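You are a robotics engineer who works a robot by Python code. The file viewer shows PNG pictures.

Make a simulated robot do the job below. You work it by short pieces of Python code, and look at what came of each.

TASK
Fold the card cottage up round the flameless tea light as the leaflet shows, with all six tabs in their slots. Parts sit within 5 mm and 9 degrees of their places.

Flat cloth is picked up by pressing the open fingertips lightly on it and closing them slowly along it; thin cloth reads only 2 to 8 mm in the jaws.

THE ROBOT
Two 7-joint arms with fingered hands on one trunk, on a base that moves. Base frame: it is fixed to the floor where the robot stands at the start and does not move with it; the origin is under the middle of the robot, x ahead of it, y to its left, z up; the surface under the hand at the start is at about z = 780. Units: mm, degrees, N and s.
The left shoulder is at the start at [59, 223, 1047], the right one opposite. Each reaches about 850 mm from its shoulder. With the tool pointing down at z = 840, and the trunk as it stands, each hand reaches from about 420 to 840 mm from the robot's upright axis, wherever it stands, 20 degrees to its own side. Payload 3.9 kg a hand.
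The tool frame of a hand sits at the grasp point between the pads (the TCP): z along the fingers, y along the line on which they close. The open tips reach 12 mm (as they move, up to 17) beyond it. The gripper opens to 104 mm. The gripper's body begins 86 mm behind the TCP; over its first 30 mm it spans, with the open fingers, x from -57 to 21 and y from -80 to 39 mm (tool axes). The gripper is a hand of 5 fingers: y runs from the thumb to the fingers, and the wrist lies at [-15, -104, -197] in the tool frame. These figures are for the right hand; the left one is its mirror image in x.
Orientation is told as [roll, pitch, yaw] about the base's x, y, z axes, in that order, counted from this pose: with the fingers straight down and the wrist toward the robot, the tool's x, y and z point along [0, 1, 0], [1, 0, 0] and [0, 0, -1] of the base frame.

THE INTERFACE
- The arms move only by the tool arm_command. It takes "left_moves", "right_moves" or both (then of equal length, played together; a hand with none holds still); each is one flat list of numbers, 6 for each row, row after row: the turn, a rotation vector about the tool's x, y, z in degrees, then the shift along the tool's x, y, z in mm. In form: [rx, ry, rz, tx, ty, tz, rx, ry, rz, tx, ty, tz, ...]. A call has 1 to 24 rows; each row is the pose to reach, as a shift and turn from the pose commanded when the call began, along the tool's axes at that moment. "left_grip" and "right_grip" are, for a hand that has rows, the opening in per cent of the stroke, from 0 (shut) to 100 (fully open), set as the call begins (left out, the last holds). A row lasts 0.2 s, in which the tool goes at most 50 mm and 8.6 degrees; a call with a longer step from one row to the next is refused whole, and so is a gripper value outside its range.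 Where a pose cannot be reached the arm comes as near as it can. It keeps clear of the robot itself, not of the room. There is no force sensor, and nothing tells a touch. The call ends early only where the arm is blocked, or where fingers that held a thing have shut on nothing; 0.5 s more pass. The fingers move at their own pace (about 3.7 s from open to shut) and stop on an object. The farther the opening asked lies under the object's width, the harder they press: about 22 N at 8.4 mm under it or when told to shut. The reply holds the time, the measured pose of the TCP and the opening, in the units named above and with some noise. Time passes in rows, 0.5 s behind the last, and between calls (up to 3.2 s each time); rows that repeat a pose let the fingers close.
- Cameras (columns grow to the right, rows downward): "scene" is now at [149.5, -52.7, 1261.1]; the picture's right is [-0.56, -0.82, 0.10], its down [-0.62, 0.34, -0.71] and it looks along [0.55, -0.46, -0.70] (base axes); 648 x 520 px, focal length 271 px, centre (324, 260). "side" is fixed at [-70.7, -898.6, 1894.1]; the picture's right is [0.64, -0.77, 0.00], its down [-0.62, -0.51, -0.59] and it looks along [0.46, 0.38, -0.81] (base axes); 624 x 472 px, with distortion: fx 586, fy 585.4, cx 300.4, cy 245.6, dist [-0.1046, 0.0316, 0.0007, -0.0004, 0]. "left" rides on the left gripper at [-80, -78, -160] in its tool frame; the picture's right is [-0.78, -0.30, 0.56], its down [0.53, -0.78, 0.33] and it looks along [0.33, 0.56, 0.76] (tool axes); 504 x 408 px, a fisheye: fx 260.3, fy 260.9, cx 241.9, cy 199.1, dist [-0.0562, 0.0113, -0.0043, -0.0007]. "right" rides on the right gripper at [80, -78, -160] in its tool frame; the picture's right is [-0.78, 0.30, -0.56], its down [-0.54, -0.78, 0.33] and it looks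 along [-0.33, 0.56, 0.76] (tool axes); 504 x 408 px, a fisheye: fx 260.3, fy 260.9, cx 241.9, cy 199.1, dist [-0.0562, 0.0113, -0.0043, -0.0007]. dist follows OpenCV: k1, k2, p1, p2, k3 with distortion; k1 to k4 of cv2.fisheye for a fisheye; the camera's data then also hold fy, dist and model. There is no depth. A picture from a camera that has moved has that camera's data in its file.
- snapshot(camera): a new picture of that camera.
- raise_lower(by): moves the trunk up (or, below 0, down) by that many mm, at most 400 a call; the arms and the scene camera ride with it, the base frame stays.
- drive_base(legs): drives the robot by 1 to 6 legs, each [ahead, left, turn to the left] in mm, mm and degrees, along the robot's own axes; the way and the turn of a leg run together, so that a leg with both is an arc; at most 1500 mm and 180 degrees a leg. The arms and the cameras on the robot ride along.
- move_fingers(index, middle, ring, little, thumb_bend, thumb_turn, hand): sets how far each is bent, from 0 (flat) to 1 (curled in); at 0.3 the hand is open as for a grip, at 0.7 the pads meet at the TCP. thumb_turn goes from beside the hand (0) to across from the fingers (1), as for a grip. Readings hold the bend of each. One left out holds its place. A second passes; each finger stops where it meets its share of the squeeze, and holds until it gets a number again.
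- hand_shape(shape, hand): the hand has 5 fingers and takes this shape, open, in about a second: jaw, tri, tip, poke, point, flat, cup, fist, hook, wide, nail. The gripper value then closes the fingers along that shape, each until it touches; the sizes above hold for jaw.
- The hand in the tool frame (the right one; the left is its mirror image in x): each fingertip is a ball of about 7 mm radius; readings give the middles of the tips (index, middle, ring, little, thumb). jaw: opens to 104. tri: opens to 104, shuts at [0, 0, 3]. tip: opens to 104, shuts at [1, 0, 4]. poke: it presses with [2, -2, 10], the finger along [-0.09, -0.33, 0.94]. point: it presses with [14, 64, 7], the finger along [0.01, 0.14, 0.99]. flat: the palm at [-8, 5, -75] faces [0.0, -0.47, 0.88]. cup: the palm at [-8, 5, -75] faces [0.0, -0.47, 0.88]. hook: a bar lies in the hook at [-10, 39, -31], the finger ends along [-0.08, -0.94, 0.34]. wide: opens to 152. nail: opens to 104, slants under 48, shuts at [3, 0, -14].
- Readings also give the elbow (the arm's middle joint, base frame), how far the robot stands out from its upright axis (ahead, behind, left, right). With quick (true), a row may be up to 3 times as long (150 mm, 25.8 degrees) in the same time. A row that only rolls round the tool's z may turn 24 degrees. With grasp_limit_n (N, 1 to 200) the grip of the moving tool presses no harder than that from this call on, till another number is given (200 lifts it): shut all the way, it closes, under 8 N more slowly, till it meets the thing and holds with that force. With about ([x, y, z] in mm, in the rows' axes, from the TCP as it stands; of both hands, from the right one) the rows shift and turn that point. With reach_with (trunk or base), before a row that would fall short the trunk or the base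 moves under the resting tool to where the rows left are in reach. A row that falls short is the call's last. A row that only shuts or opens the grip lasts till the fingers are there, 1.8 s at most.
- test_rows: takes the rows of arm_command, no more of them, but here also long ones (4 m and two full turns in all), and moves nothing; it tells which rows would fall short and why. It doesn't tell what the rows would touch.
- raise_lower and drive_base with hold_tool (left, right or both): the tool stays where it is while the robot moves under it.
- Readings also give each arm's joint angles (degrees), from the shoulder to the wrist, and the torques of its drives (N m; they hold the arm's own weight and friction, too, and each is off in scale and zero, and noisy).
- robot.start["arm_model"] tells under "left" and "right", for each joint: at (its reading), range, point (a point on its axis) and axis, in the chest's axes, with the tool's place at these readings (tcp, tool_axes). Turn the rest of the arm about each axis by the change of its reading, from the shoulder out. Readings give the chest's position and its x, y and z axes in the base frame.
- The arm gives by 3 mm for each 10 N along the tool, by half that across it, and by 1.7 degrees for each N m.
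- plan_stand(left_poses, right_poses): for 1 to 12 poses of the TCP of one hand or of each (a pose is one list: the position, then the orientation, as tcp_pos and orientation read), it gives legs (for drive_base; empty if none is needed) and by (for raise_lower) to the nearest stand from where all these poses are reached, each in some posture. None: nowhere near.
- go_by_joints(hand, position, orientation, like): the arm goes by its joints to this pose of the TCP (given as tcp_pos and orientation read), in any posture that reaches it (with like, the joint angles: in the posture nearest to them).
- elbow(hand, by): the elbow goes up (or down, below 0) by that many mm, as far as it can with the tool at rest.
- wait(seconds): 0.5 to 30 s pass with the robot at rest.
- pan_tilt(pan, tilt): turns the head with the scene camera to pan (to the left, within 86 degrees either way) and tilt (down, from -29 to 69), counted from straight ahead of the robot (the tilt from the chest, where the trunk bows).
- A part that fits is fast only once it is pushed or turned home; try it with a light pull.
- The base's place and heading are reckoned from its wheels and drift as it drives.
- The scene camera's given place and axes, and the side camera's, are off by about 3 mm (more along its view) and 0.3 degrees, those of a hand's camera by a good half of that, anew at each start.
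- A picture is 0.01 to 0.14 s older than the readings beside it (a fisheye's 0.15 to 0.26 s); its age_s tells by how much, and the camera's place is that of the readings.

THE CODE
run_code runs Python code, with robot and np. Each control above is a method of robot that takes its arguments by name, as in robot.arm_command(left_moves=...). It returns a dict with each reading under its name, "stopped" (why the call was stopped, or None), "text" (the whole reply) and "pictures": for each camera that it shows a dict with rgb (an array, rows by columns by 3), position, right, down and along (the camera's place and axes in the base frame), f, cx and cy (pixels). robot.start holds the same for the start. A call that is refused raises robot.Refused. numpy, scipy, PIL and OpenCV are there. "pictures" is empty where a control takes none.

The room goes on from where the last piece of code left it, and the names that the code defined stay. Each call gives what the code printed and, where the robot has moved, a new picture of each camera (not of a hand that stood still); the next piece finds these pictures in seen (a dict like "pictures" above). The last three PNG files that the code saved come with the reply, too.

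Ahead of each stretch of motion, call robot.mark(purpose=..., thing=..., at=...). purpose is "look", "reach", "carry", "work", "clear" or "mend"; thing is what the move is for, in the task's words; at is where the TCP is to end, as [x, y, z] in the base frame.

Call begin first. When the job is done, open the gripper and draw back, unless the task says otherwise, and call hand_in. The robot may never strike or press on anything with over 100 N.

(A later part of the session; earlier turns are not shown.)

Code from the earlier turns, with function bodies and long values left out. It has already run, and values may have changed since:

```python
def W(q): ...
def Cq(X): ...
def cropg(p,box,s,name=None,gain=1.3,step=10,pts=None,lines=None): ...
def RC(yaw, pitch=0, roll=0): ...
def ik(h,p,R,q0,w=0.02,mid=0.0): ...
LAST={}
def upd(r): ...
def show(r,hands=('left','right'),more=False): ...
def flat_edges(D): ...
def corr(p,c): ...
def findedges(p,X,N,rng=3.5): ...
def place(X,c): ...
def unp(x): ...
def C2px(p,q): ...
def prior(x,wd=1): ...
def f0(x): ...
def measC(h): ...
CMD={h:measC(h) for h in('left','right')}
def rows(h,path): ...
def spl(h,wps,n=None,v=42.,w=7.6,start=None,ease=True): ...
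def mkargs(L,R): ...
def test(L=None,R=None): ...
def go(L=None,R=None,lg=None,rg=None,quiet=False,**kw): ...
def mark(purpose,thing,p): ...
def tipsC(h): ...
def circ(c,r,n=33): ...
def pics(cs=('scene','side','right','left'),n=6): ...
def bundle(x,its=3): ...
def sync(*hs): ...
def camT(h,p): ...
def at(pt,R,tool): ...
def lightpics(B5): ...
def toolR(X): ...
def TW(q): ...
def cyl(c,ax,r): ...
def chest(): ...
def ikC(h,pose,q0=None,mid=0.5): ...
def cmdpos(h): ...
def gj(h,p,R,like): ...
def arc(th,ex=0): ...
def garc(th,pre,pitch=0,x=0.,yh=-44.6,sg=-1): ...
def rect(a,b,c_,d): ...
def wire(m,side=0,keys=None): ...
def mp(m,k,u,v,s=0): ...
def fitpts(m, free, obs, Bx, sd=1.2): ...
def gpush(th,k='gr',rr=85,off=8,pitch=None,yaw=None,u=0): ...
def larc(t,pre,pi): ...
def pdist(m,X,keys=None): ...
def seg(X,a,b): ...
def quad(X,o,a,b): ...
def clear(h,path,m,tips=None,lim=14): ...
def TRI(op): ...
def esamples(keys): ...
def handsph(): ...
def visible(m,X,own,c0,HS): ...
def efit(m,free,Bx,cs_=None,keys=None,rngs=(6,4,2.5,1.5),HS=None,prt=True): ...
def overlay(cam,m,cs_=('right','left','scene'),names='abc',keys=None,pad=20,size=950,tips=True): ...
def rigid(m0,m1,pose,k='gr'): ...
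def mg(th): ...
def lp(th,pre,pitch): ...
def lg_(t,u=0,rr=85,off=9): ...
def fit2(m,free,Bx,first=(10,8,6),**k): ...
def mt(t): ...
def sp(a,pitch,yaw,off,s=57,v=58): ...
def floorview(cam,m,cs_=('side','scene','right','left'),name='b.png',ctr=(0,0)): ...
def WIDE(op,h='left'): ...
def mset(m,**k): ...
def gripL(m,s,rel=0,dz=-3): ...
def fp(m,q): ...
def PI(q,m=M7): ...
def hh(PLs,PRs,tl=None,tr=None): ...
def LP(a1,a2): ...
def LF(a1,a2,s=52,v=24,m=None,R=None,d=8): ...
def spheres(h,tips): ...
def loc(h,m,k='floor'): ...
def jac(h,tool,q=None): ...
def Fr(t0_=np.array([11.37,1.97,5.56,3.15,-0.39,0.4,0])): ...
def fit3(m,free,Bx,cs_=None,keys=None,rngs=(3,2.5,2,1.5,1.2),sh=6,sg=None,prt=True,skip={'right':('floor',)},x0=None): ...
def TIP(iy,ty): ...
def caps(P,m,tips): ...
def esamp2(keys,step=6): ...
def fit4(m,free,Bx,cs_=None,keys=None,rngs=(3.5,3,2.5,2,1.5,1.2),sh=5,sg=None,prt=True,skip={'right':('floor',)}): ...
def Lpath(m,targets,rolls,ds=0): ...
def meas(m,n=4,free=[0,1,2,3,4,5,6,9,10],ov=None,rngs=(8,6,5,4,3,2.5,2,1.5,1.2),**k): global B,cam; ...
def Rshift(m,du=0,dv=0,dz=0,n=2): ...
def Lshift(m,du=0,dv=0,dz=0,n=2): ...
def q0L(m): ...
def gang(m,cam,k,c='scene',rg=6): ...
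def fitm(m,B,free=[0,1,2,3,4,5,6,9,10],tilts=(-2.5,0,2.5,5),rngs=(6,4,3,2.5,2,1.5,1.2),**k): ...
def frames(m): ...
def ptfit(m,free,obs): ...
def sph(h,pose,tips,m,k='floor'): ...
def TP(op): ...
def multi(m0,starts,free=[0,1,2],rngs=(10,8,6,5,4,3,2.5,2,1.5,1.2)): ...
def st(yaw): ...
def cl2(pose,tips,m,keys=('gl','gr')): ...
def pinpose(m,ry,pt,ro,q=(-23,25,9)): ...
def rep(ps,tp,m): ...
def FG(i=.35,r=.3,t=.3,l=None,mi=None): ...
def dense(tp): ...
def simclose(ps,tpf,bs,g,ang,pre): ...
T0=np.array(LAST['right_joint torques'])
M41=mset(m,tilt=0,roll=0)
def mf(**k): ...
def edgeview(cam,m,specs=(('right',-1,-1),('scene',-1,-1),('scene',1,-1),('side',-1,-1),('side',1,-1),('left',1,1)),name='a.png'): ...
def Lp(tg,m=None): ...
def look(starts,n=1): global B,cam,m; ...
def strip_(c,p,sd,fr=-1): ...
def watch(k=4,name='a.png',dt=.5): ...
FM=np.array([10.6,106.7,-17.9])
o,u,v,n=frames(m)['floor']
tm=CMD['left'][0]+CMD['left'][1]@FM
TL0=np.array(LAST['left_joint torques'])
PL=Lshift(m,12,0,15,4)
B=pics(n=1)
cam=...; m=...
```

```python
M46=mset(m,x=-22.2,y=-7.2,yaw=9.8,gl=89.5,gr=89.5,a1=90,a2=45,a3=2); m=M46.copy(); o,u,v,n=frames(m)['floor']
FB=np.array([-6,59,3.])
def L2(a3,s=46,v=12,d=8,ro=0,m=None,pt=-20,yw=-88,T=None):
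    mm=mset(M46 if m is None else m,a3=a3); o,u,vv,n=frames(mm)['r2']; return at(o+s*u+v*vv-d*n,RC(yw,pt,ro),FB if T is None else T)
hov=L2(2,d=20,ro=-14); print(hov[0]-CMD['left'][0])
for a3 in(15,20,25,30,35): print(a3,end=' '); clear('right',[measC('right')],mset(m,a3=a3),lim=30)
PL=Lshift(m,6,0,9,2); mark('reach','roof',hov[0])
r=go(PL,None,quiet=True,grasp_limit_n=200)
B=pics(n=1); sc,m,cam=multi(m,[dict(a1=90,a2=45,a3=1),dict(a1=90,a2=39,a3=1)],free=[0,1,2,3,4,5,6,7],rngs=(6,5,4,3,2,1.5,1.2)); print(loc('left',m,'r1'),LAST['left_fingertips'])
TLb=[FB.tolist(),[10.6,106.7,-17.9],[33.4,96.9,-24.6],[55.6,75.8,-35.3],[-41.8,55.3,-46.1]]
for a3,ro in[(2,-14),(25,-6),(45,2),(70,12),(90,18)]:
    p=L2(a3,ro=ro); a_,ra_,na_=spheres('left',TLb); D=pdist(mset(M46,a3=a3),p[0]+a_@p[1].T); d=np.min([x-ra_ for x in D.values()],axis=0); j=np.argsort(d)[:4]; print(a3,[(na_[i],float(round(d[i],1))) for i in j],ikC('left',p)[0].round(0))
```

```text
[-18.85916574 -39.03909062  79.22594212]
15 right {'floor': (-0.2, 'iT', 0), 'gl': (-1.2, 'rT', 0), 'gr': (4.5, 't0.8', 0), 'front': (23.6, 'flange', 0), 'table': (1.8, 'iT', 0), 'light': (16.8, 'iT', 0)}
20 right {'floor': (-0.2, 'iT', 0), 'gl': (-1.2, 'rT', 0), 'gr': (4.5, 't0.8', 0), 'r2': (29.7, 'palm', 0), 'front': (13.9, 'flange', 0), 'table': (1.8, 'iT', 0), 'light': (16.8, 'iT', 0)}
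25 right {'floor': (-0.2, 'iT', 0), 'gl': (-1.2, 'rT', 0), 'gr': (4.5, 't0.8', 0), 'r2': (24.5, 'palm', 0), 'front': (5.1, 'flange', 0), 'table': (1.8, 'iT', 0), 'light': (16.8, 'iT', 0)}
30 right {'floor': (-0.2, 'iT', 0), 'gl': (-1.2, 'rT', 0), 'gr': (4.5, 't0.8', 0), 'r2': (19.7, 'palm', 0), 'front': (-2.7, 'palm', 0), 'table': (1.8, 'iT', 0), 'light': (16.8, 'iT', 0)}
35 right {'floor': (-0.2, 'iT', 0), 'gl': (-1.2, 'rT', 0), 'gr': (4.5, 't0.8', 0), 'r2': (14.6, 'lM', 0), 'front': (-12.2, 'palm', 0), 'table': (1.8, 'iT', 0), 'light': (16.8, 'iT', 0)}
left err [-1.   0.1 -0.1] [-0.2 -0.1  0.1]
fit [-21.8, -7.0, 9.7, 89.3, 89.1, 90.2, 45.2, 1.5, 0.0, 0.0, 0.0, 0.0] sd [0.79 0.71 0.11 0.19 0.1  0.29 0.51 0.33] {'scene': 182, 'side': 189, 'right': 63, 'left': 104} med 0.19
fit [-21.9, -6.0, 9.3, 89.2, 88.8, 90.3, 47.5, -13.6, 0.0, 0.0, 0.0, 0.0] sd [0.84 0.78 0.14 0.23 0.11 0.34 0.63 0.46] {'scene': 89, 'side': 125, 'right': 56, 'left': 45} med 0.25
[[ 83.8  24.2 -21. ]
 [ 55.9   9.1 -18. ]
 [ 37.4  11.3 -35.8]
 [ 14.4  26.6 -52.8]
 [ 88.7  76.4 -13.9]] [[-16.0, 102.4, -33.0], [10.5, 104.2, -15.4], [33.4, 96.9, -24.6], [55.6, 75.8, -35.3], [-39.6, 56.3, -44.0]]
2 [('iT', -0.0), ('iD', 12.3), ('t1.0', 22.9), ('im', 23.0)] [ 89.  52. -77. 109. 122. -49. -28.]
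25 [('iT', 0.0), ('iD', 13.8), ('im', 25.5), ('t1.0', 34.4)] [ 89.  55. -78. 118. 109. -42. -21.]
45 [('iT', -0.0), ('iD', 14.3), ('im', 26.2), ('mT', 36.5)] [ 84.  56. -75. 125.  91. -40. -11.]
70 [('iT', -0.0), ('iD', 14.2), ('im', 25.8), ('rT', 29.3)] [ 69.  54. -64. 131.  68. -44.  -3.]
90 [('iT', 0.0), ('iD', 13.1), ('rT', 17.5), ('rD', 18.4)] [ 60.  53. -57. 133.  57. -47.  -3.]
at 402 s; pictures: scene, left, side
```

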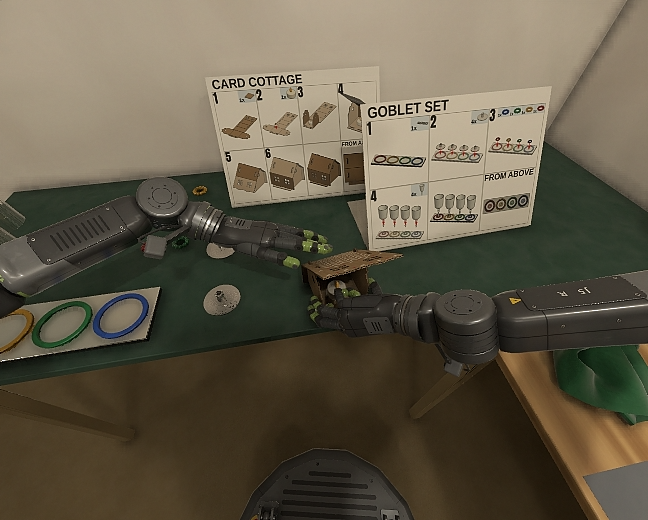

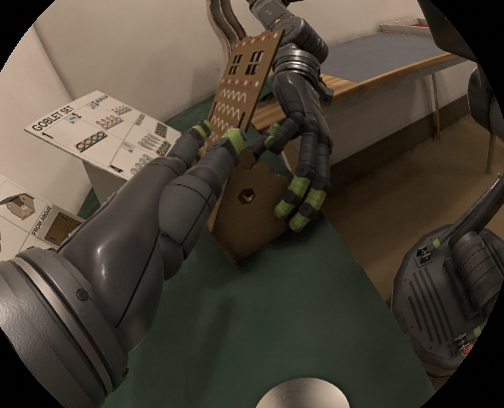

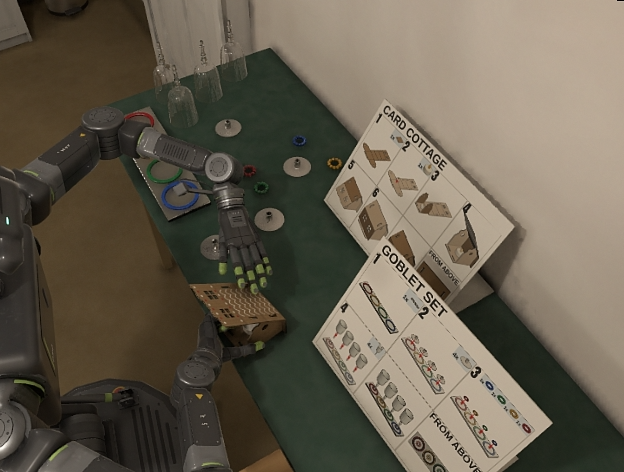

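```python
p0,R0_=CMD['left']; hov=L2(2,d=22,ro=-14)
r=go(spl('left',[(p0+[-2,-8,28],R0_),hov],n=5),None,quiet=True)
upd(robot.move_fingers(hand='left',index=.3)); print(LAST['left_bend'],LAST['left_fingertips'])
r=go(spl('left',[L2(2,d=14,ro=-14)],n=3),None,quiet=True); print(LAST['left_bend'],LAST['left_fingertips'])
B=pics(n=1); m,cam=fit4(m,[0,1,2,5,6,7],B); print(loc('left',m,'r2')); TL0=np.array(LAST['left_joint torques'])
```

```text
left err [-0.1  0.1 -0.2] [-0.2  0.1 -0.1]
[0.16, 0.01, 0.0, 0.0, 0.7, 0.03] [[-7.9, 78.5, -7.7], [10.5, 104.2, -15.4], [33.4, 96.9, -24.6], [55.6, 75.8, -35.3], [-39.7, 52.5, -40.4]]
left err [-0.8 -1.   1.2] [-0.3 -0.  -0.1]
[0.3, 0.01, 0.0, 0.0, 0.75, 0.07] [[-5.2, 58.8, 3.1], [10.5, 104.2, -15.4], [33.4, 96.9, -24.6], [55.6, 75.8, -35.3], [-38.4, 53.9, -42.1]]
fit [-22.0, -6.8, 9.6, 89.3, 89.1, 89.8, 45.8, 1.4, 0.0, 0.0, 0.0, 0.0] sd [0.77 0.72 0.11 0.21 0.39 0.28] {'scene': 176, 'side': 182, 'right': 61, 'left': 144} med 0.18
[[ 47.3  10.8 -14.8]
 [ 56.6 -29.2 -45.9]
 [ 38.5 -24.5 -63.7]
 [ 17.1  -6.4 -80.1]
 [ 92.6  36.  -36.8]]
at 406 s; pictures: scene, left, side
```

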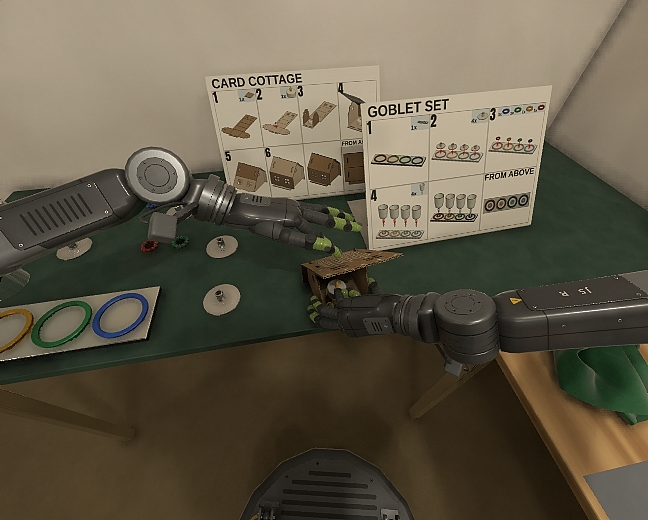

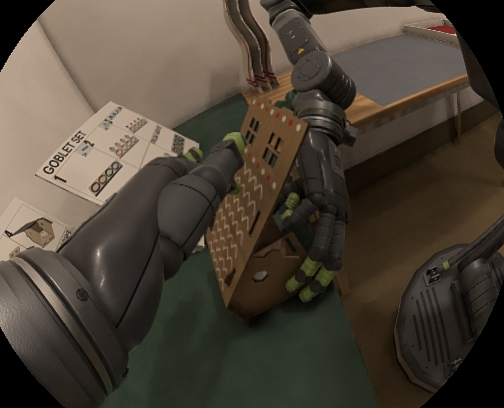

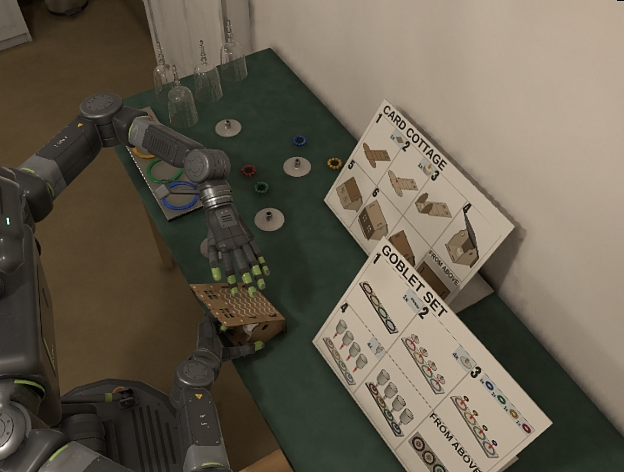

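```python
PL=[L2(a,s=s_,d=d_,ro=ro) for a,s_,d_,ro in[(2,46,9,-14),(7,45,8,-13),(13,44,8,-11),(19,43,8,-8),(23,42.5,8,-6)]]
mark('work','roof',PL[-1][0])
r=go(PL,None,quiet=True); print(LAST['left_fingertips'][0],np.round(LAST['left_joint torques']-TL0,2))
mark('clear','gables',CMD['right'][0])
mf(thumb_bend=.3,ring=.2,middle=.16)
B=pics(n=1); sc,m,cam=multi(m,[dict(a3=14),dict(a3=18),dict(a3=22)],free=[0,1,2,3,4,5,6,7],rngs=(6,5,4,3,2,1.5,1.2)); print(loc('left',m,'r2')[0],loc('right',m))
wp=[pinpose(M41,4,15,-64,q=(-33,25,12)),pinpose(M41,4,15,-65,q=(-45,25,14)),pinpose(M41,4,14,-66,q=(-72,23,17)),pinpose(M41,7,13,-66,q=(-105,-10,26)),pinpose(M41,8,12,-66,q=(-130,-45,35))]
PR=spl('right',wp[:1],n=2)+spl('right',wp[1:3],n=3,start=wp[0])+spl('right',wp[3:],n=4,start=wp[2])
clear('right',PR[1:],m,lim=15); print([ikC('right',p)[0].round(0).tolist() for p in wp[2:]],ikC('right',wp[-1])[2][3].round(0),(wp[-1][0]+wp[-1][1]@[80,-78,-160]).round(0))
```

```text
left err [-1.9 -0.7  3. ] [-0.8 -0.   0.3]
[-5.2, 58.8, 3.1] [-1.98  0.05 -2.15  0.68 -0.52 -0.79 -0.02]
[0.45, 0.16, 0.21, 0.96, 0.3, 0.98] [[6.9, 39.7, 5.5], [-10.7, 83.1, -2.2], [-27.5, 71.7, -3.7], [-36.3, -8.2, -62.3], [-2.4, -59.7, 0.4]] [-3.7 -4.8 15.3]
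fit [-21.6, -7.6, 9.5, 89.3, 89.1, 90.0, 45.2, 17.6, 0.0, 0.0, 0.0, 0.0] sd [0.73 0.71 0.11 0.17 0.1  0.21 0.4  0.31] {'scene': 118, 'side': 156, 'right': 63, 'left': 154} med 0.17
fit [-21.6, -7.6, 9.5, 89.3, 89.1, 90.0, 45.2, 17.6, 0.0, 0.0, 0.0, 0.0] sd [0.73 0.71 0.11 0.17 0.1  0.21 0.4  0.31] {'scene': 118, 'side': 156, 'right': 63, 'left': 154} med 0.17
fit [-21.6, -7.6, 9.5, 89.3, 89.1, 90.0, 45.3, 17.6, 0.0, 0.0, 0.0, 0.0] sd [0.73 0.71 0.11 0.17 0.1  0.21 0.4  0.31] {'scene': 118, 'side': 156, 'right': 63, 'left': 152} med 0.17
[47.9 10.8 -5.1] [[-34.2  25.7   7.8]
 [-36.6  72.5  15.1]
 [-30.   66.   33.3]
 [-73.8  -5.7  86.5]
 [-28.2 -67.4  43.6]]
right {'floor': (2.8, 'iT', 0), 'gl': (4.9, 'iD', 0), 'gr': (8.1, 't0.8', 0), 'table': (4.8, 'iT', 0)}
[[97.0, 53.0, -116.0, 139.0, 3.0, -29.0, -12.0], [104.0, 65.0, -123.0, 141.0, 6.0, -16.0, -19.0], [123.0, 73.0, -143.0, 141.0, 6.0, -4.0, -20.0]] [-442. -458.  297.] [-284. -238.   60.]
at 410 s; pictures: scene, right, left, side
```

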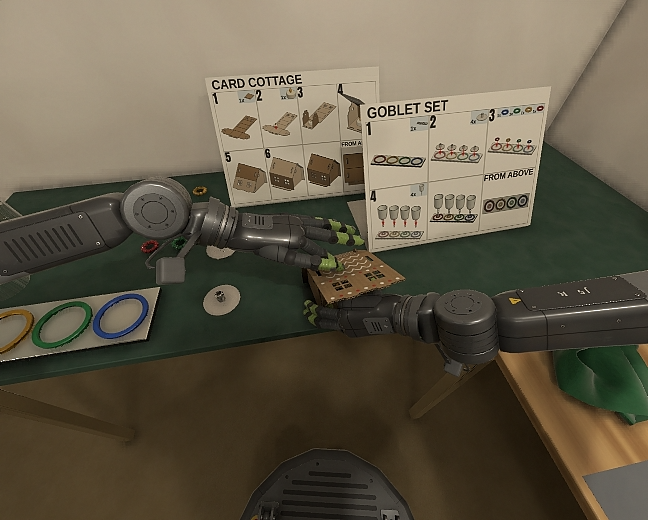

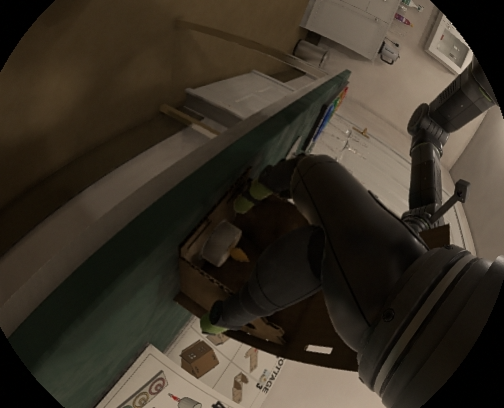

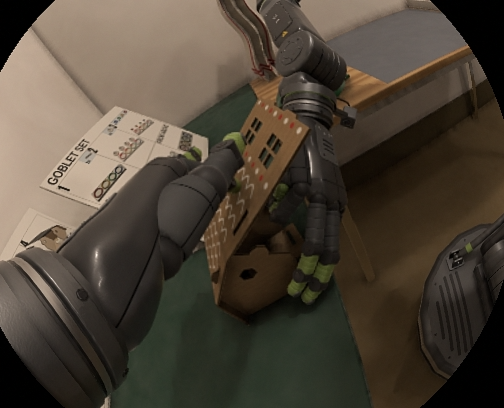

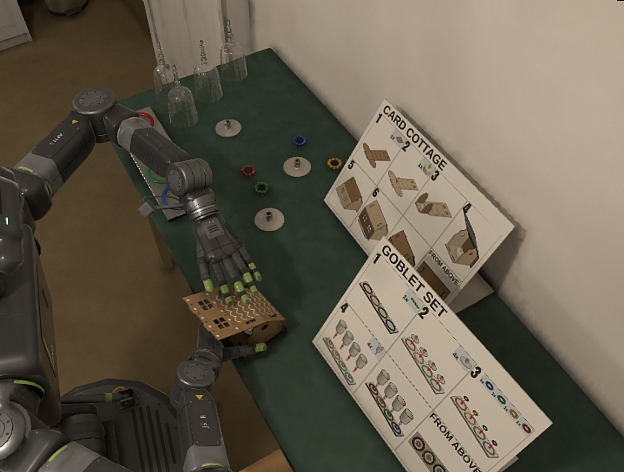

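```python
wp=[pinpose(M41,4,15,-64,q=(-33,25,12.5)),pinpose(M41,4,15,-65,q=(-45,24,14)),pinpose(M41,4,14,-66,q=(-70,22,17)),pinpose(M41,2,13,-65,q=(-84,-20,26)),pinpose(M41,-4,12,-64,q=(-88,-88,38))]
PR=spl('right',wp[:1],n=3)+spl('right',wp[1:3],n=3,start=wp[0])+spl('right',wp[3:],n=5,start=wp[2])
clear('right',PR[2:],m,lim=15); print([ikC('right',p)[0].round(0).tolist() for p in wp[2:]])
mark('clear','card cottage',PR[-1][0])
r=go(None,PR,quiet=True)
upd(robot.hand_shape(shape='poke',hand='right')); print(LAST['right_fingertips'],LAST['right_joint angles'])
B=pics(n=2); sc,m,cam=multi(m,[dict(a3=18),dict(a3=16,x=m[0]-3)],free=[0,1,2,3,4,5,6,7,9],rngs=(6,5,4,3,2,1.5,1.2)); print(loc('left',m,'r2')[0],loc('right',m))
for a3 in(40,55,70,80,90): clear('right',[measC('right')],mset(m,a3=a3),lim=30)
overlay(cam,m,cs_=('right',),names='a',size=700,pad=10)
```

```text
right {'floor': (3.3, 'iT', 0), 'gl': (4.9, 'iD', 0), 'gr': (8.1, 't0.8', 0), 'table': (5.3, 'iT', 0)}
[[97.0, 53.0, -116.0, 138.0, 3.0, -28.0, -12.0], [102.0, 63.0, -120.0, 140.0, 8.0, -21.0, -16.0], [114.0, 74.0, -129.0, 138.0, 20.0, -14.0, -26.0]]
right err [ 0.8 -1.4  0.9] [ 0.2  0.1 -0.1]
[[1.9, 3.9, 4.4], [-9.4, -3.4, -41.6], [-26.1, -6.8, -51.1], [-38.4, -8.3, -55.9], [12.9, 0.0, -37.6]] [119.7, 72.3, -135.2, 138.2, 14.2, -13.2, -18.9]
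fit [-26.7, -10.3, 9.5, 95.3, 91.6, 86.2, 54.9, 8.5, 0.0, -0.3, 0.0, 0.0] sd [1.03 0.95 0.17 0.42 0.35 0.48 0.84 0.67 0.3 ] {'scene': 56, 'side': 106, 'right': 16, 'left': 40} med 0.31
fit [-39.9, -9.0, 10.8, 92.6, 89.8, 86.7, 47.3, 17.4, 0.0, -2.4, 0.0, 0.0] sd [0.99 0.85 0.16 0.3  0.27 0.33 0.61 0.52 0.24] {'scene': 101, 'side': 132, 'right': 25, 'left': 64} med 0.29
[39.  12.3 -6.1] [[ -78.9 -123.2   49.1]
 [-116.5 -120.7   78.8]
 [-118.4 -119.9   98.2]
 [-117.8 -118.8  111.4]
 [-121.9 -121.2   56.6]]
right {'front': (26.2, 'lM', 0)}
right {'front': (24.9, 'mp', 0)}
right {'front': (18.5, 'mP', 0)}
right {'front': (24.4, 'iP', 0)}
right {}
at 414 s; pictures: scene, right, side, a.png
```

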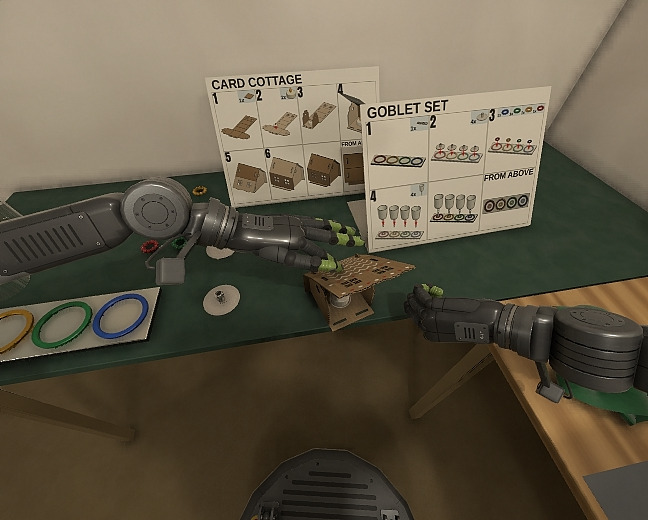

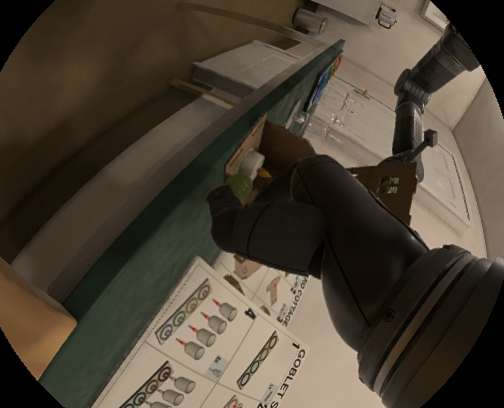

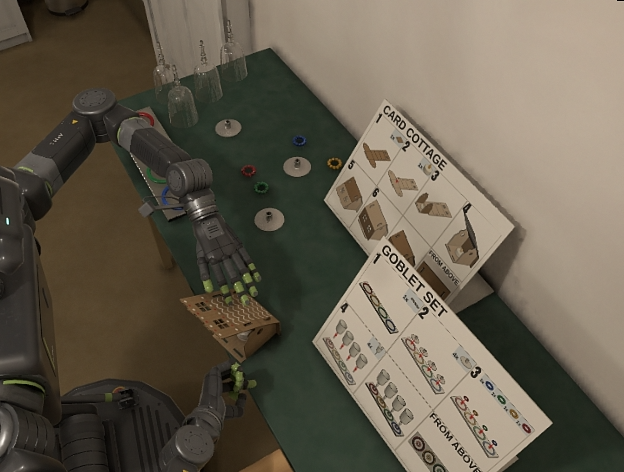

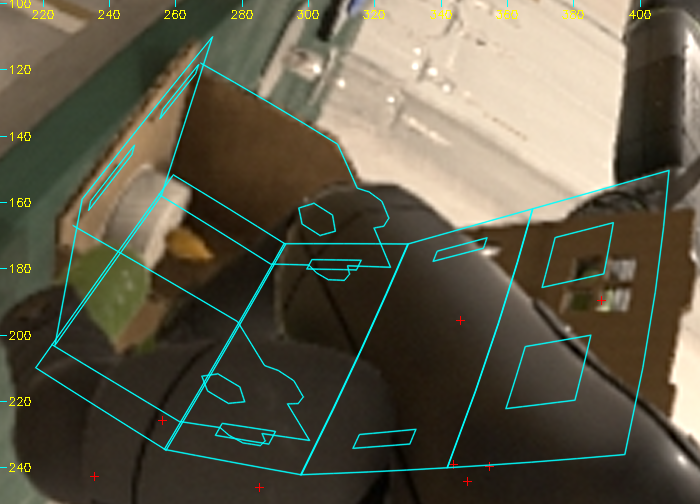

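```python
B=pics(n=1); sc,m,cam=multi(mset(M46,a3=15),[dict(x=-42,y=-9,yaw=11,a3=11),dict(x=-44,y=-10,yaw=12,a3=8),dict(x=-40,y=-9,yaw=10,a3=14)],free=[0,1,2,7],rngs=(8,6,5,4,3,2,1.5,1.2))
m,cam=fit4(m,[0,1,2,3,4,5,6,7,9],B); print(loc('left',m,'r2')[0],fp(m,(-57,45,0)),np.round(LAST['left_joint torques']-TL0,2))
overlay(cam,m,cs_=('scene','left'),names='ab',size=700,pad=14)
```

```text
fit [-40.6, -12.1, 15.1, 89.5, 89.5, 90.0, 45.0, 6.5, 0.0, 0.0, 0.0, 0.0] sd [0.74 0.74 0.12 0.11] {'scene': 220, 'side': 198, 'right': 54, 'left': 168} med 0.16
fit [-40.7, -12.1, 15.1, 89.5, 89.5, 90.0, 45.0, 6.5, 0.0, 0.0, 0.0, 0.0] sd [0.74 0.74 0.12 0.11] {'scene': 220, 'side': 198, 'right': 54, 'left': 168} med 0.16
fit [-39.4, -11.2, 15.2, 89.5, 89.5, 90.0, 45.0, 6.7, 0.0, 0.0, 0.0, 0.0] sd [0.74 0.74 0.12 0.11] {'scene': 214, 'side': 196, 'right': 55, 'left': 169} med 0.16
fit [-40.7, -12.3, 15.1, 89.2, 89.4, 90.1, 45.2, 6.3, 0.0, -0.1, 0.0, 0.0] sd [0.89 0.78 0.12 0.14 0.2  0.21 0.41 0.3  0.15] {'scene': 223, 'side': 199, 'right': 55, 'left': 167} med 0.15
[29.5 16.9 -6.9] [-107.44088655   16.28782522    0.99999673] [-0.88  0.6  -0.34  0.41 -0.23  0.19 -0.07]
at 414 s; pictures: a.png, b.png
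```

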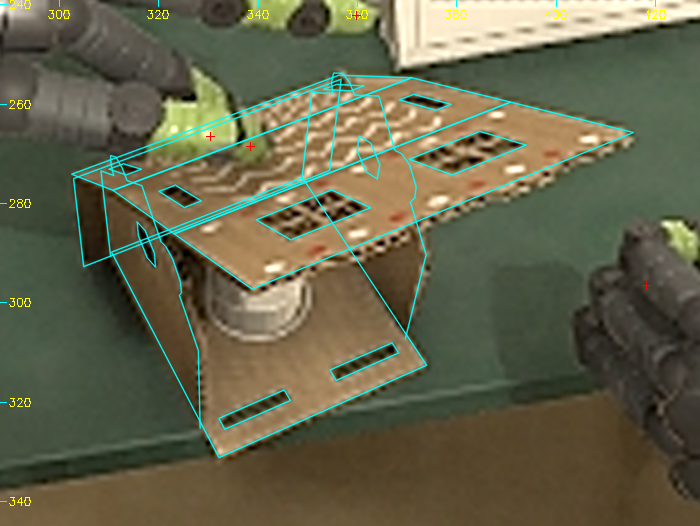

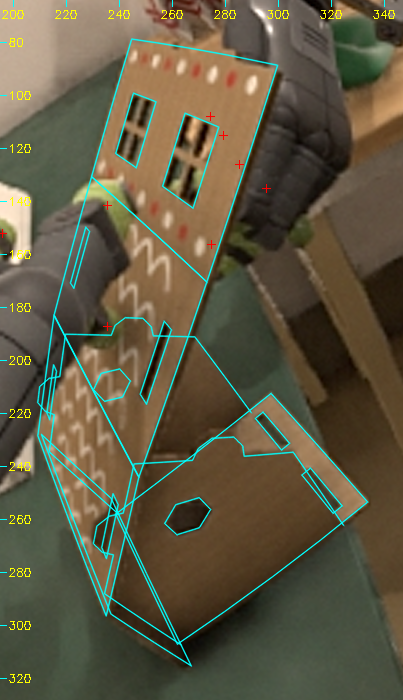

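```python
M47=mset(m,gl=89.5,gr=89.5,a1=90,a2=45,tilt=0); m=M47.copy(); PK=np.array([2,1,4.]); TPK=[PK.tolist()]+LAST['right_fingertips'][1:]
def pk(m,q,yw=104,pt=4,ro=-70): return at(fp(m,q),RC(yw,pt,ro),PK)
wp=[pk(m,(-80,-60,36),102,8,-67),pk(m,(-62,-5,24)),pk(m,(-42,12,14))]
PR=spl('right',wp,n=8); clear('right',PR,m,TPK,lim=20); print([ikC('right',p)[0].round(0).tolist() for p in wp])
mT=mset(m,x=m[0]+34,y=m[1]+8,yaw=13,a3=4)
for a3 in(35,40,45,50): print(a3,end=' '); clear('right',[pk(mT,(-40,14,9))],mset(mT,a3=a3),TPK,lim=20)
print([(p[0]+p[1]@[80,-78,-160]).round(0) for p in (PR[0],PR[2],pk(mT,(-40,14,9)))])
floorview(cam,m,('scene',),ctr=(0,0))
```

```text
right {'floor': (3.9, 'iD', 7), 'gl': (6.5, 'rP', 7), 'table': (5.9, 'iD', 7), 'light': (17.7, 'iT', 7)}
[[95.0, 69.0, -115.0, 138.0, 3.0, -12.0, -15.0], [78.0, 60.0, -103.0, 136.0, -12.0, -17.0, -6.0], [77.0, 54.0, -103.0, 133.0, -12.0, -20.0, -5.0]]
35 right {'floor': (-1.1, 'iD', 0), 'gl': (4.9, 'rP', 0), 'table': (0.9, 'iD', 0), 'light': (16.4, 'iT', 0)}
40 right {'floor': (-1.1, 'iD', 0), 'gl': (4.9, 'rP', 0), 'front': (10.2, 'palm', 0), 'table': (0.9, 'iD', 0), 'light': (16.4, 'iT', 0)}
45 right {'floor': (-1.1, 'iD', 0), 'gl': (4.9, 'rP', 0), 'front': (-0.4, 'palm', 0), 'table': (0.9, 'iD', 0), 'light': (16.4, 'iT', 0)}
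50 right {'floor': (-1.1, 'iD', 0), 'gl': (4.9, 'rP', 0), 'front': (-9.8, 'palm', 0), 'table': (0.9, 'iD', 0), 'light': (16.4, 'iT', 0)}
[array([-267., -233.,   63.]), array([-264., -208.,   41.]), array([-205., -121.,   -2.])]
at 414 s; pictures: b.png
```

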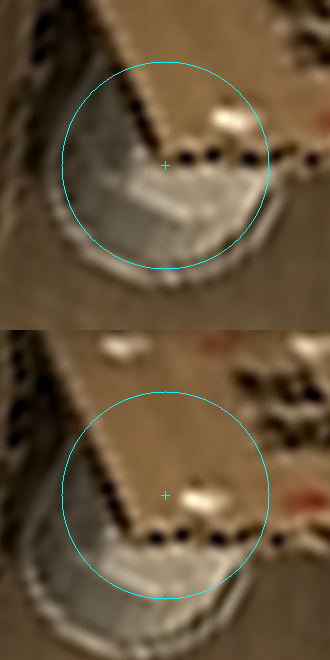

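```python
def pk(m,q,yw=104,pt=0,ro=-66): return at(fp(m,q),RC(yw,pt,ro),PK)
wp=[pk(m,(-80,-60,36),102,6,-65),pk(m,(-62,-8,24)),pk(m,(-44,7,14))]
PR=spl('right',wp,n=8)+[pk(m,(-43,7,9.5)),pk(m,(-43,7,5.5)),pk(m,(-43,7,5))]
clear('right',PR[:9],m,TPK,lim=12)
PL=spl('left',[L2(4,s=34,v=14,d=20,ro=-9,m=m),L2(4,s=47,v=8,d=20,ro=-12,m=mT)],n=7)
mark('mend','card cottage',PR[-1][0])
r=go(PL,PR,quiet=True); print(loc('right',m)[0])
PR=[rigid(m,m+(mT-m)*t,PR[-1],'floor') for t in(.12,.35,.62,.87,1)]
mark('mend','card cottage',PR[-1][0])
r=go(None,PR,quiet=True)
B=pics(n=1); sc,m,cam=multi(mT,[dict(),dict(x=mT[0]-7,y=mT[1]-2,yaw=15),dict(x=mT[0]-15,y=mT[1]-4,yaw=15)],free=[0,1,2,7],rngs=(8,6,5,4,3,2,1.5,1.2)); print(loc('right',m)[0],loc('left',m,'r2')[0])
```

```text
right {'floor': (1.0, 'iD', 8), 'gl': (9.3, 'mP', 8), 'table': (3.0, 'iD', 8)}
left err [-1.  -0.9  1.8] [-0.2  0.1  0.1]
right err [-1.1  0.2  2.3] [0.2 0.1 0.2]
[-44.4   7.4   7.7]
right err [0.3 0.1 2.3] [ 0.1 -0.3  0.3]
fit [-6.4, -4.6, 13.7, 89.5, 89.5, 90.0, 45.0, 6.7, 0.0, 0.0, 0.0, 0.0] sd [0.78 0.72 0.11 0.13] {'scene': 183, 'side': 193, 'right': 80, 'left': 139} med 0.18
fit [-6.5, -4.7, 13.6, 89.5, 89.5, 90.0, 45.0, 6.7, 0.0, 0.0, 0.0, 0.0] sd [0.78 0.72 0.11 0.13] {'scene': 183, 'side': 193, 'right': 80, 'left': 139} med 0.19
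fit [-10.7, -5.0, 13.4, 89.5, 89.5, 90.0, 45.0, 6.4, 0.0, 0.0, 0.0, 0.0] sd [0.83 0.73 0.12 0.14] {'scene': 187, 'side': 189, 'right': 73, 'left': 72} med 0.19
[-43.9   6.    7.2] [ 47.8   9.3 -22.4]
at 418 s; pictures: scene, right, left, side
```

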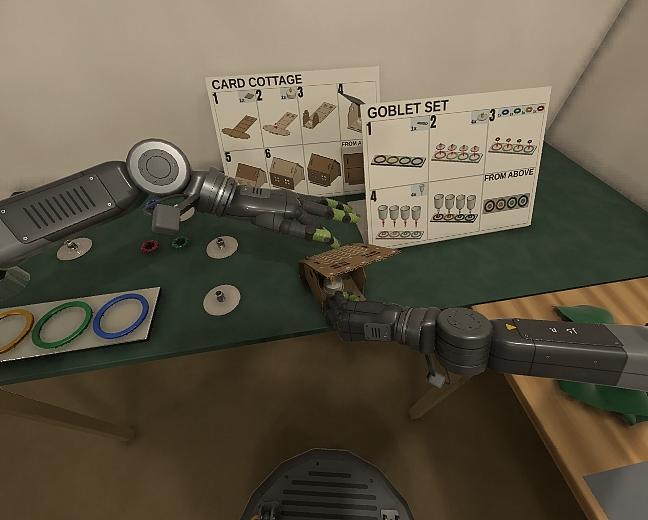

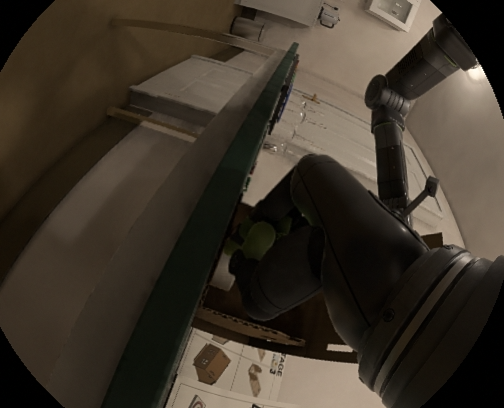

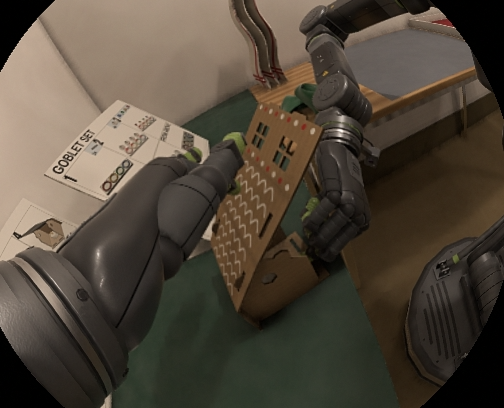

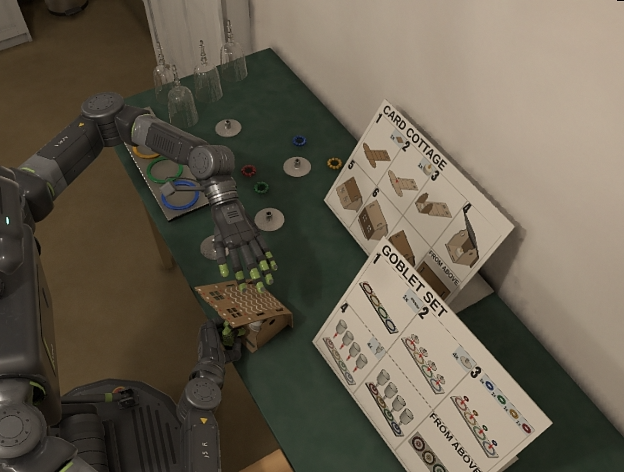

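```python
M48=m.copy()
for a3 in(30,35,40): print(a3,end=' '); clear('right',[measC('right')],mset(m,a3=a3),TPK,lim=20)
PL=[L2(a,s=s_,v=7,d=d_,ro=ro,m=M48) for a,s_,d_,ro in[(7,48,14,-12),(8,48,8,-11),(15,46.5,8,-9),(23,45.5,8,-6),(31,44.5,8,-3),(37,44,8,-1),(40,44,8,0)]]
PR=Rshift(m,0,0,-2,n=2)
mark('work','roof',PL[-1][0])
r=go(PL,PR,quiet=True); print(LAST['left_fingertips'][0],np.round(LAST['left_joint torques']-TL0,2))
B=pics(n=1); sc,m,cam=multi(m,[dict(a3=31),dict(a3=36)],free=[0,1,2,7],rngs=(8,6,5,4,3,2,1.5,1.2)); print(loc('left',m,'r2')[0],loc('right',m)[0])
```

```text
30 right {'floor': (-1.2, 'iD', 0), 'gl': (8.8, 'mP', 0), 'table': (0.8, 'iD', 0), 'light': (17.5, 'iT', 0)}
35 right {'floor': (-1.2, 'iD', 0), 'gl': (8.8, 'mP', 0), 'table': (0.8, 'iD', 0), 'light': (17.5, 'iT', 0)}
40 right {'floor': (-1.2, 'iD', 0), 'gl': (8.8, 'mP', 0), 'front': (10.0, 'palm', 0), 'table': (0.8, 'iD', 0), 'light': (17.5, 'iT', 0)}
left err [-3.6 -1.7  1.9] [-0.8 -0.1  0.2]
right err [ 0.7 -0.2  4.3] [ 0.  -0.6  0.2]
[-6.3, 57.7, 3.3] [-1.62  0.75 -1.62 -0.13 -0.72 -0.66 -0.07]
fit [-6.7, -3.5, 13.8, 89.5, 89.5, 90.0, 45.0, 35.0, 0.0, 0.0, 0.0, 0.0] sd [0.68 0.73 0.12 0.13] {'scene': 98, 'side': 161, 'right': 91, 'left': 130} med 0.19
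fit [-6.7, -3.5, 13.8, 89.5, 89.5, 90.0, 45.0, 35.0, 0.0, 0.0, 0.0, 0.0] sd [0.68 0.73 0.12 0.13] {'scene': 98, 'side': 162, 'right': 91, 'left': 130} med 0.19
[48.6  6.4 -5.4] [-43.    5.9   7.6]
at 420 s; pictures: scene, left, side
```

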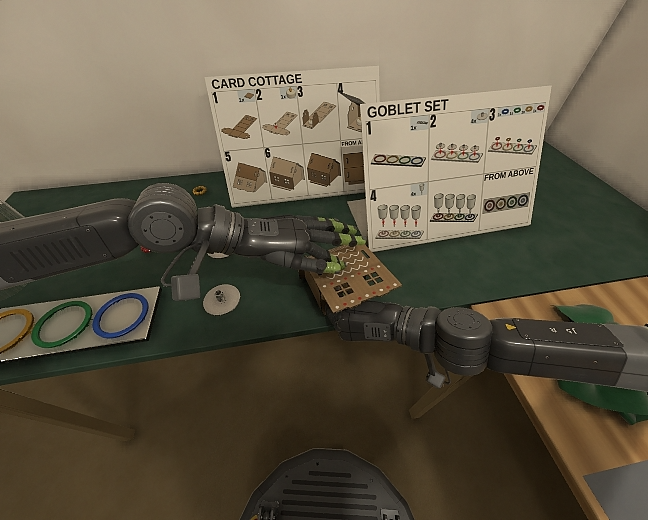

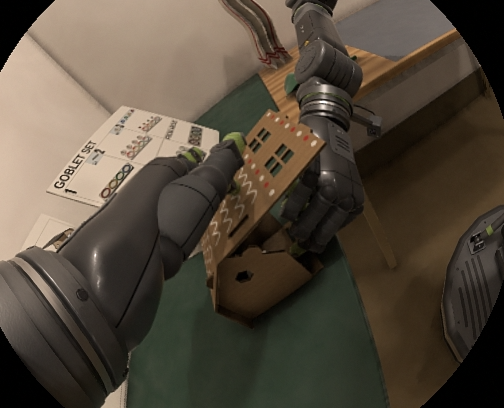

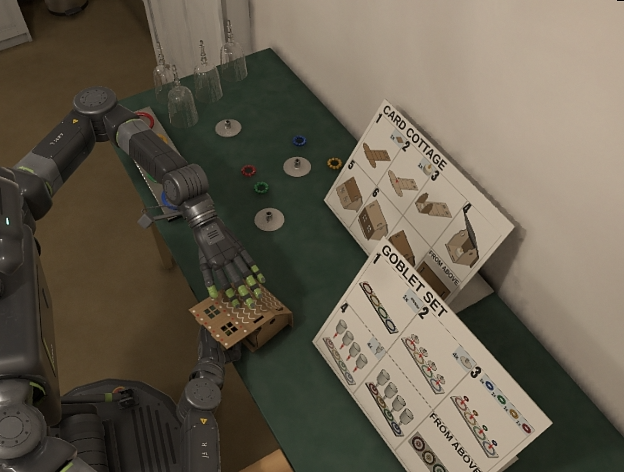

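```python
up=pk(m,(-44,6,17)); wp=[pk(m,(-62,0,18)),pk(m,(-76,-35,22)),pk(m,(-80,-118,36),102,5,-62)]
PR=spl('right',[up],n=3)+spl('right',wp,n=7,start=up); clear('right',PR[2:],mset(m,a3=36),TPK,lim=20)
for a3 in(50,60,70,80,90): clear('right',[PR[-1]],mset(m,a3=a3),TPK,lim=20)
print(ikC('right',PR[-1])[0].round(0),(PR[-1][0]+PR[-1][1]@[80,-78,-160]).round(0))
PL=[L2(40,s=46.5,v=7,ro=0,m=M48)]
mark('clear','card cottage',PR[-1][0])
r=go(PL,PR,quiet=True)
B=pics(n=1); sc,m,cam=multi(m,[dict(),dict(x=m[0]-7,a3=33)],free=[0,1,2,7,9],rngs=(8,6,5,4,3,2,1.5,1.2)); print(loc('left',m,'r2')[0],loc('right',m)[0])
overlay(cam,m,cs_=('right',),names='a',size=700,pad=10,keys=['floor','gl','gr'])
```

```text
right {'floor': (8.5, 'iD', 0), 'gl': (11.4, 'mP', 0), 'front': (8.5, 'palm', 0), 'table': (10.5, 'iD', 0), 'light': (18.4, 'iT', 0)}
right {}
right {}
right {'front': (14.0, 'mP', 0)}
right {'front': (17.2, 'mP', 0)}
right {}
[  67.   70.  -76.  126.   95.  -19. -102.] [-217. -251.   52.]
left err [-3.3 -1.4  1.6] [-0.5 -0.   0.2]
right err [-0.9  0.9 -0.6] [-0.1 -0.1 -0.2]
fit [-10.0, -5.7, 9.4, 89.5, 89.5, 90.0, 45.0, 36.7, 0.0, -0.1, 0.0, 0.0] sd [0.84 0.76 0.12 0.15 0.14] {'scene': 96, 'side': 162, 'right': 64, 'left': 153} med 0.18
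fit [-10.1, -5.7, 9.4, 89.5, 89.5, 90.0, 45.0, 36.7, 0.0, -0.1, 0.0, 0.0] sd [0.84 0.76 0.12 0.15 0.14] {'scene': 96, 'side': 162, 'right': 64, 'left': 153} med 0.18
[42.6  5.4 -7. ] [ -68.3 -121.6   35.7]
at 423 s; pictures: scene, right, side, a.png
```

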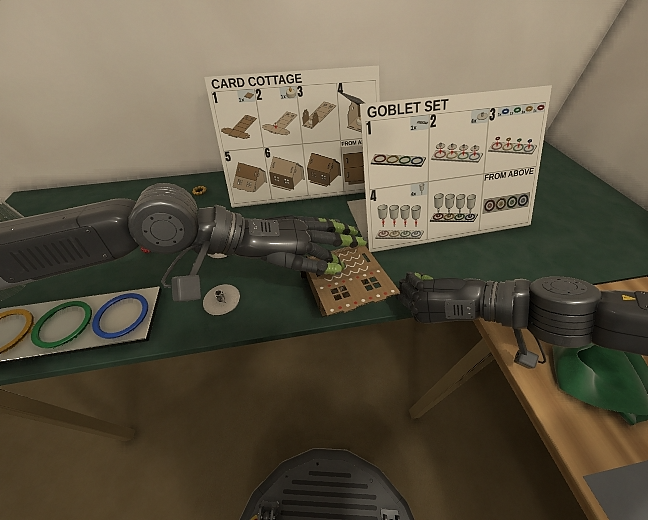

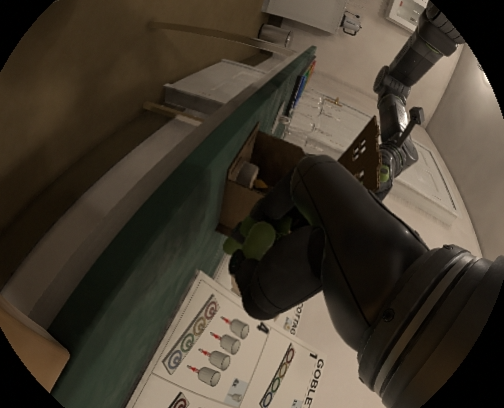

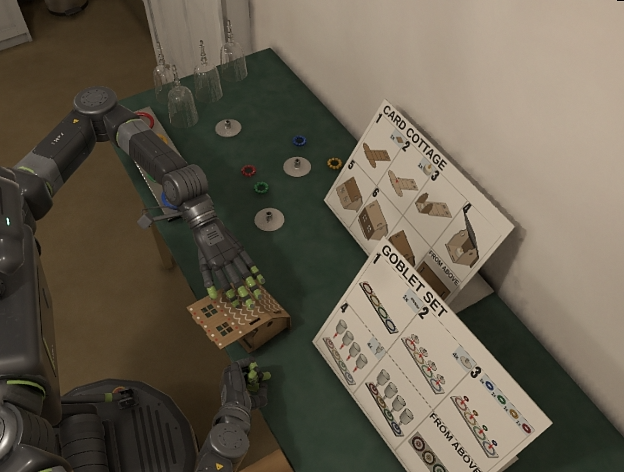

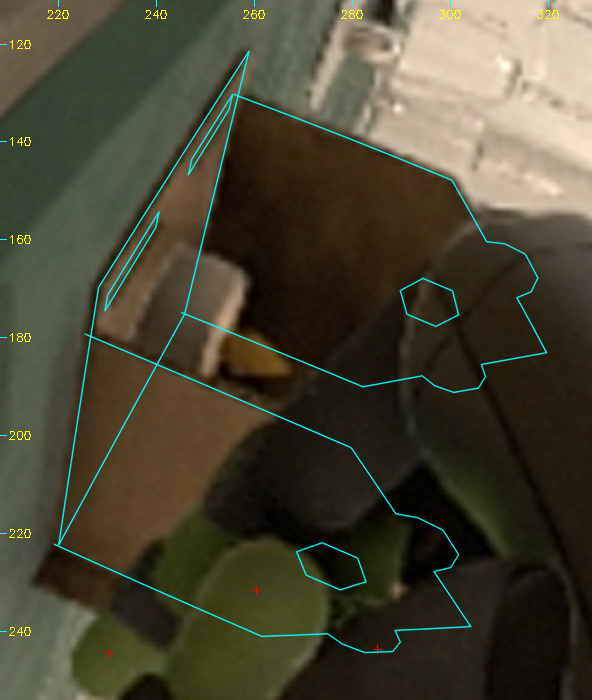

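```python
def lightov(c,box,name,s=9,off=(0,0)):
    t=np.linspace(0,2*np.pi,40); Ls=[W(np.array([fp(m,(off[0]+18.7*np.cos(a),off[1]+18.7*np.sin(a),z)) for a in t])) for z in(1,17.7)]+[W(np.array([fp(m,(*off,17.7)),fp(m,(*off,34))]))]
    cropg(cam[c],box,s,name,gain=3,step=10,lines=Ls)
lightov('right',(220,140,290,205),'a.png')
```

```text
at 423 s; pictures: a.png
```

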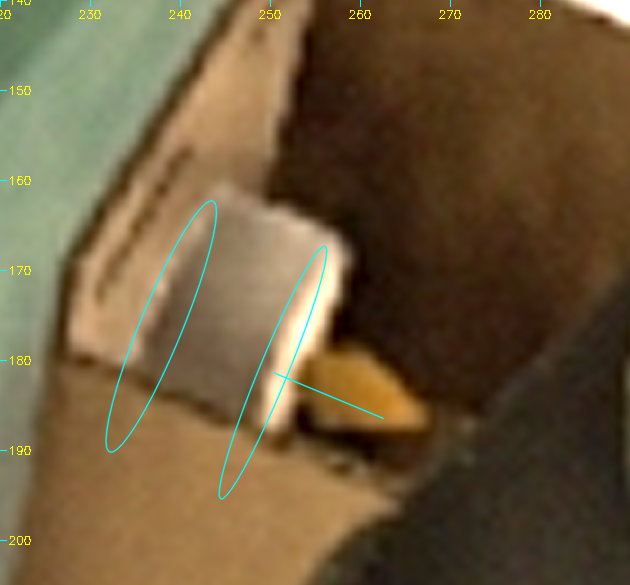

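```python
M49=mset(m,tilt=0)
PL=[L2(a,s=s_,v=6,d=8,ro=ro,m=M49) for a,s_,ro in[(46,41,2),(55,41,5),(65,41,9),(75,41.5,13),(84,42.5,17),(91,43.5,20),(95,44.5,21)]]
mark('work','roof',PL[-1][0])
r=go(PL,None,quiet=True); print(LAST['left_fingertips'][0],np.round(LAST['left_joint torques']-TL0,2))
B=pics(n=1); sc,m,cam=multi(M49,[dict(a3=86),dict(a3=80,x=m[0]+4),dict(a3=72,x=m[0]+10)],free=[0,1,2,7],rngs=(8,6,5,4,3,2,1.5,1.2)); print(loc('left',m,'r2')[0],loc('right',m)[0])
overlay(cam,m,cs_=('side',),names='a',size=600,pad=10)
```

```text
left err [-0.1 -1.5  4.1] [-0.9 -0.2 -0.2]
[-10.3, 55.5, 4.7] [-5.1   1.3  -3.42  0.11 -0.68 -1.33 -0.11]
fit [-6.2, -3.2, 7.8, 89.5, 89.5, 90.0, 45.0, 84.8, 0.0, 0.0, 0.0, 0.0] sd [0.76 0.8  0.13 0.13] {'scene': 83, 'side': 137, 'right': 54, 'left': 119} med 0.19
fit [-6.2, -3.2, 7.8, 89.5, 89.5, 90.0, 45.0, 84.8, 0.0, 0.0, 0.0, 0.0] sd [0.76 0.8  0.13 0.13] {'scene': 83, 'side': 137, 'right': 54, 'left': 119} med 0.2
fit [-2.7, -4.5, 8.2, 89.5, 89.5, 90.0, 45.0, 75.7, 0.0, 0.0, 0.0, 0.0] sd [0.85 0.99 0.18 0.2 ] {'scene': 61, 'side': 77, 'right': 16, 'left': 59} med 0.24
[50.8  4.4 -5.8] [ -67.8 -124.8   36. ]
at 425 s; pictures: scene, left, side, a.png
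```

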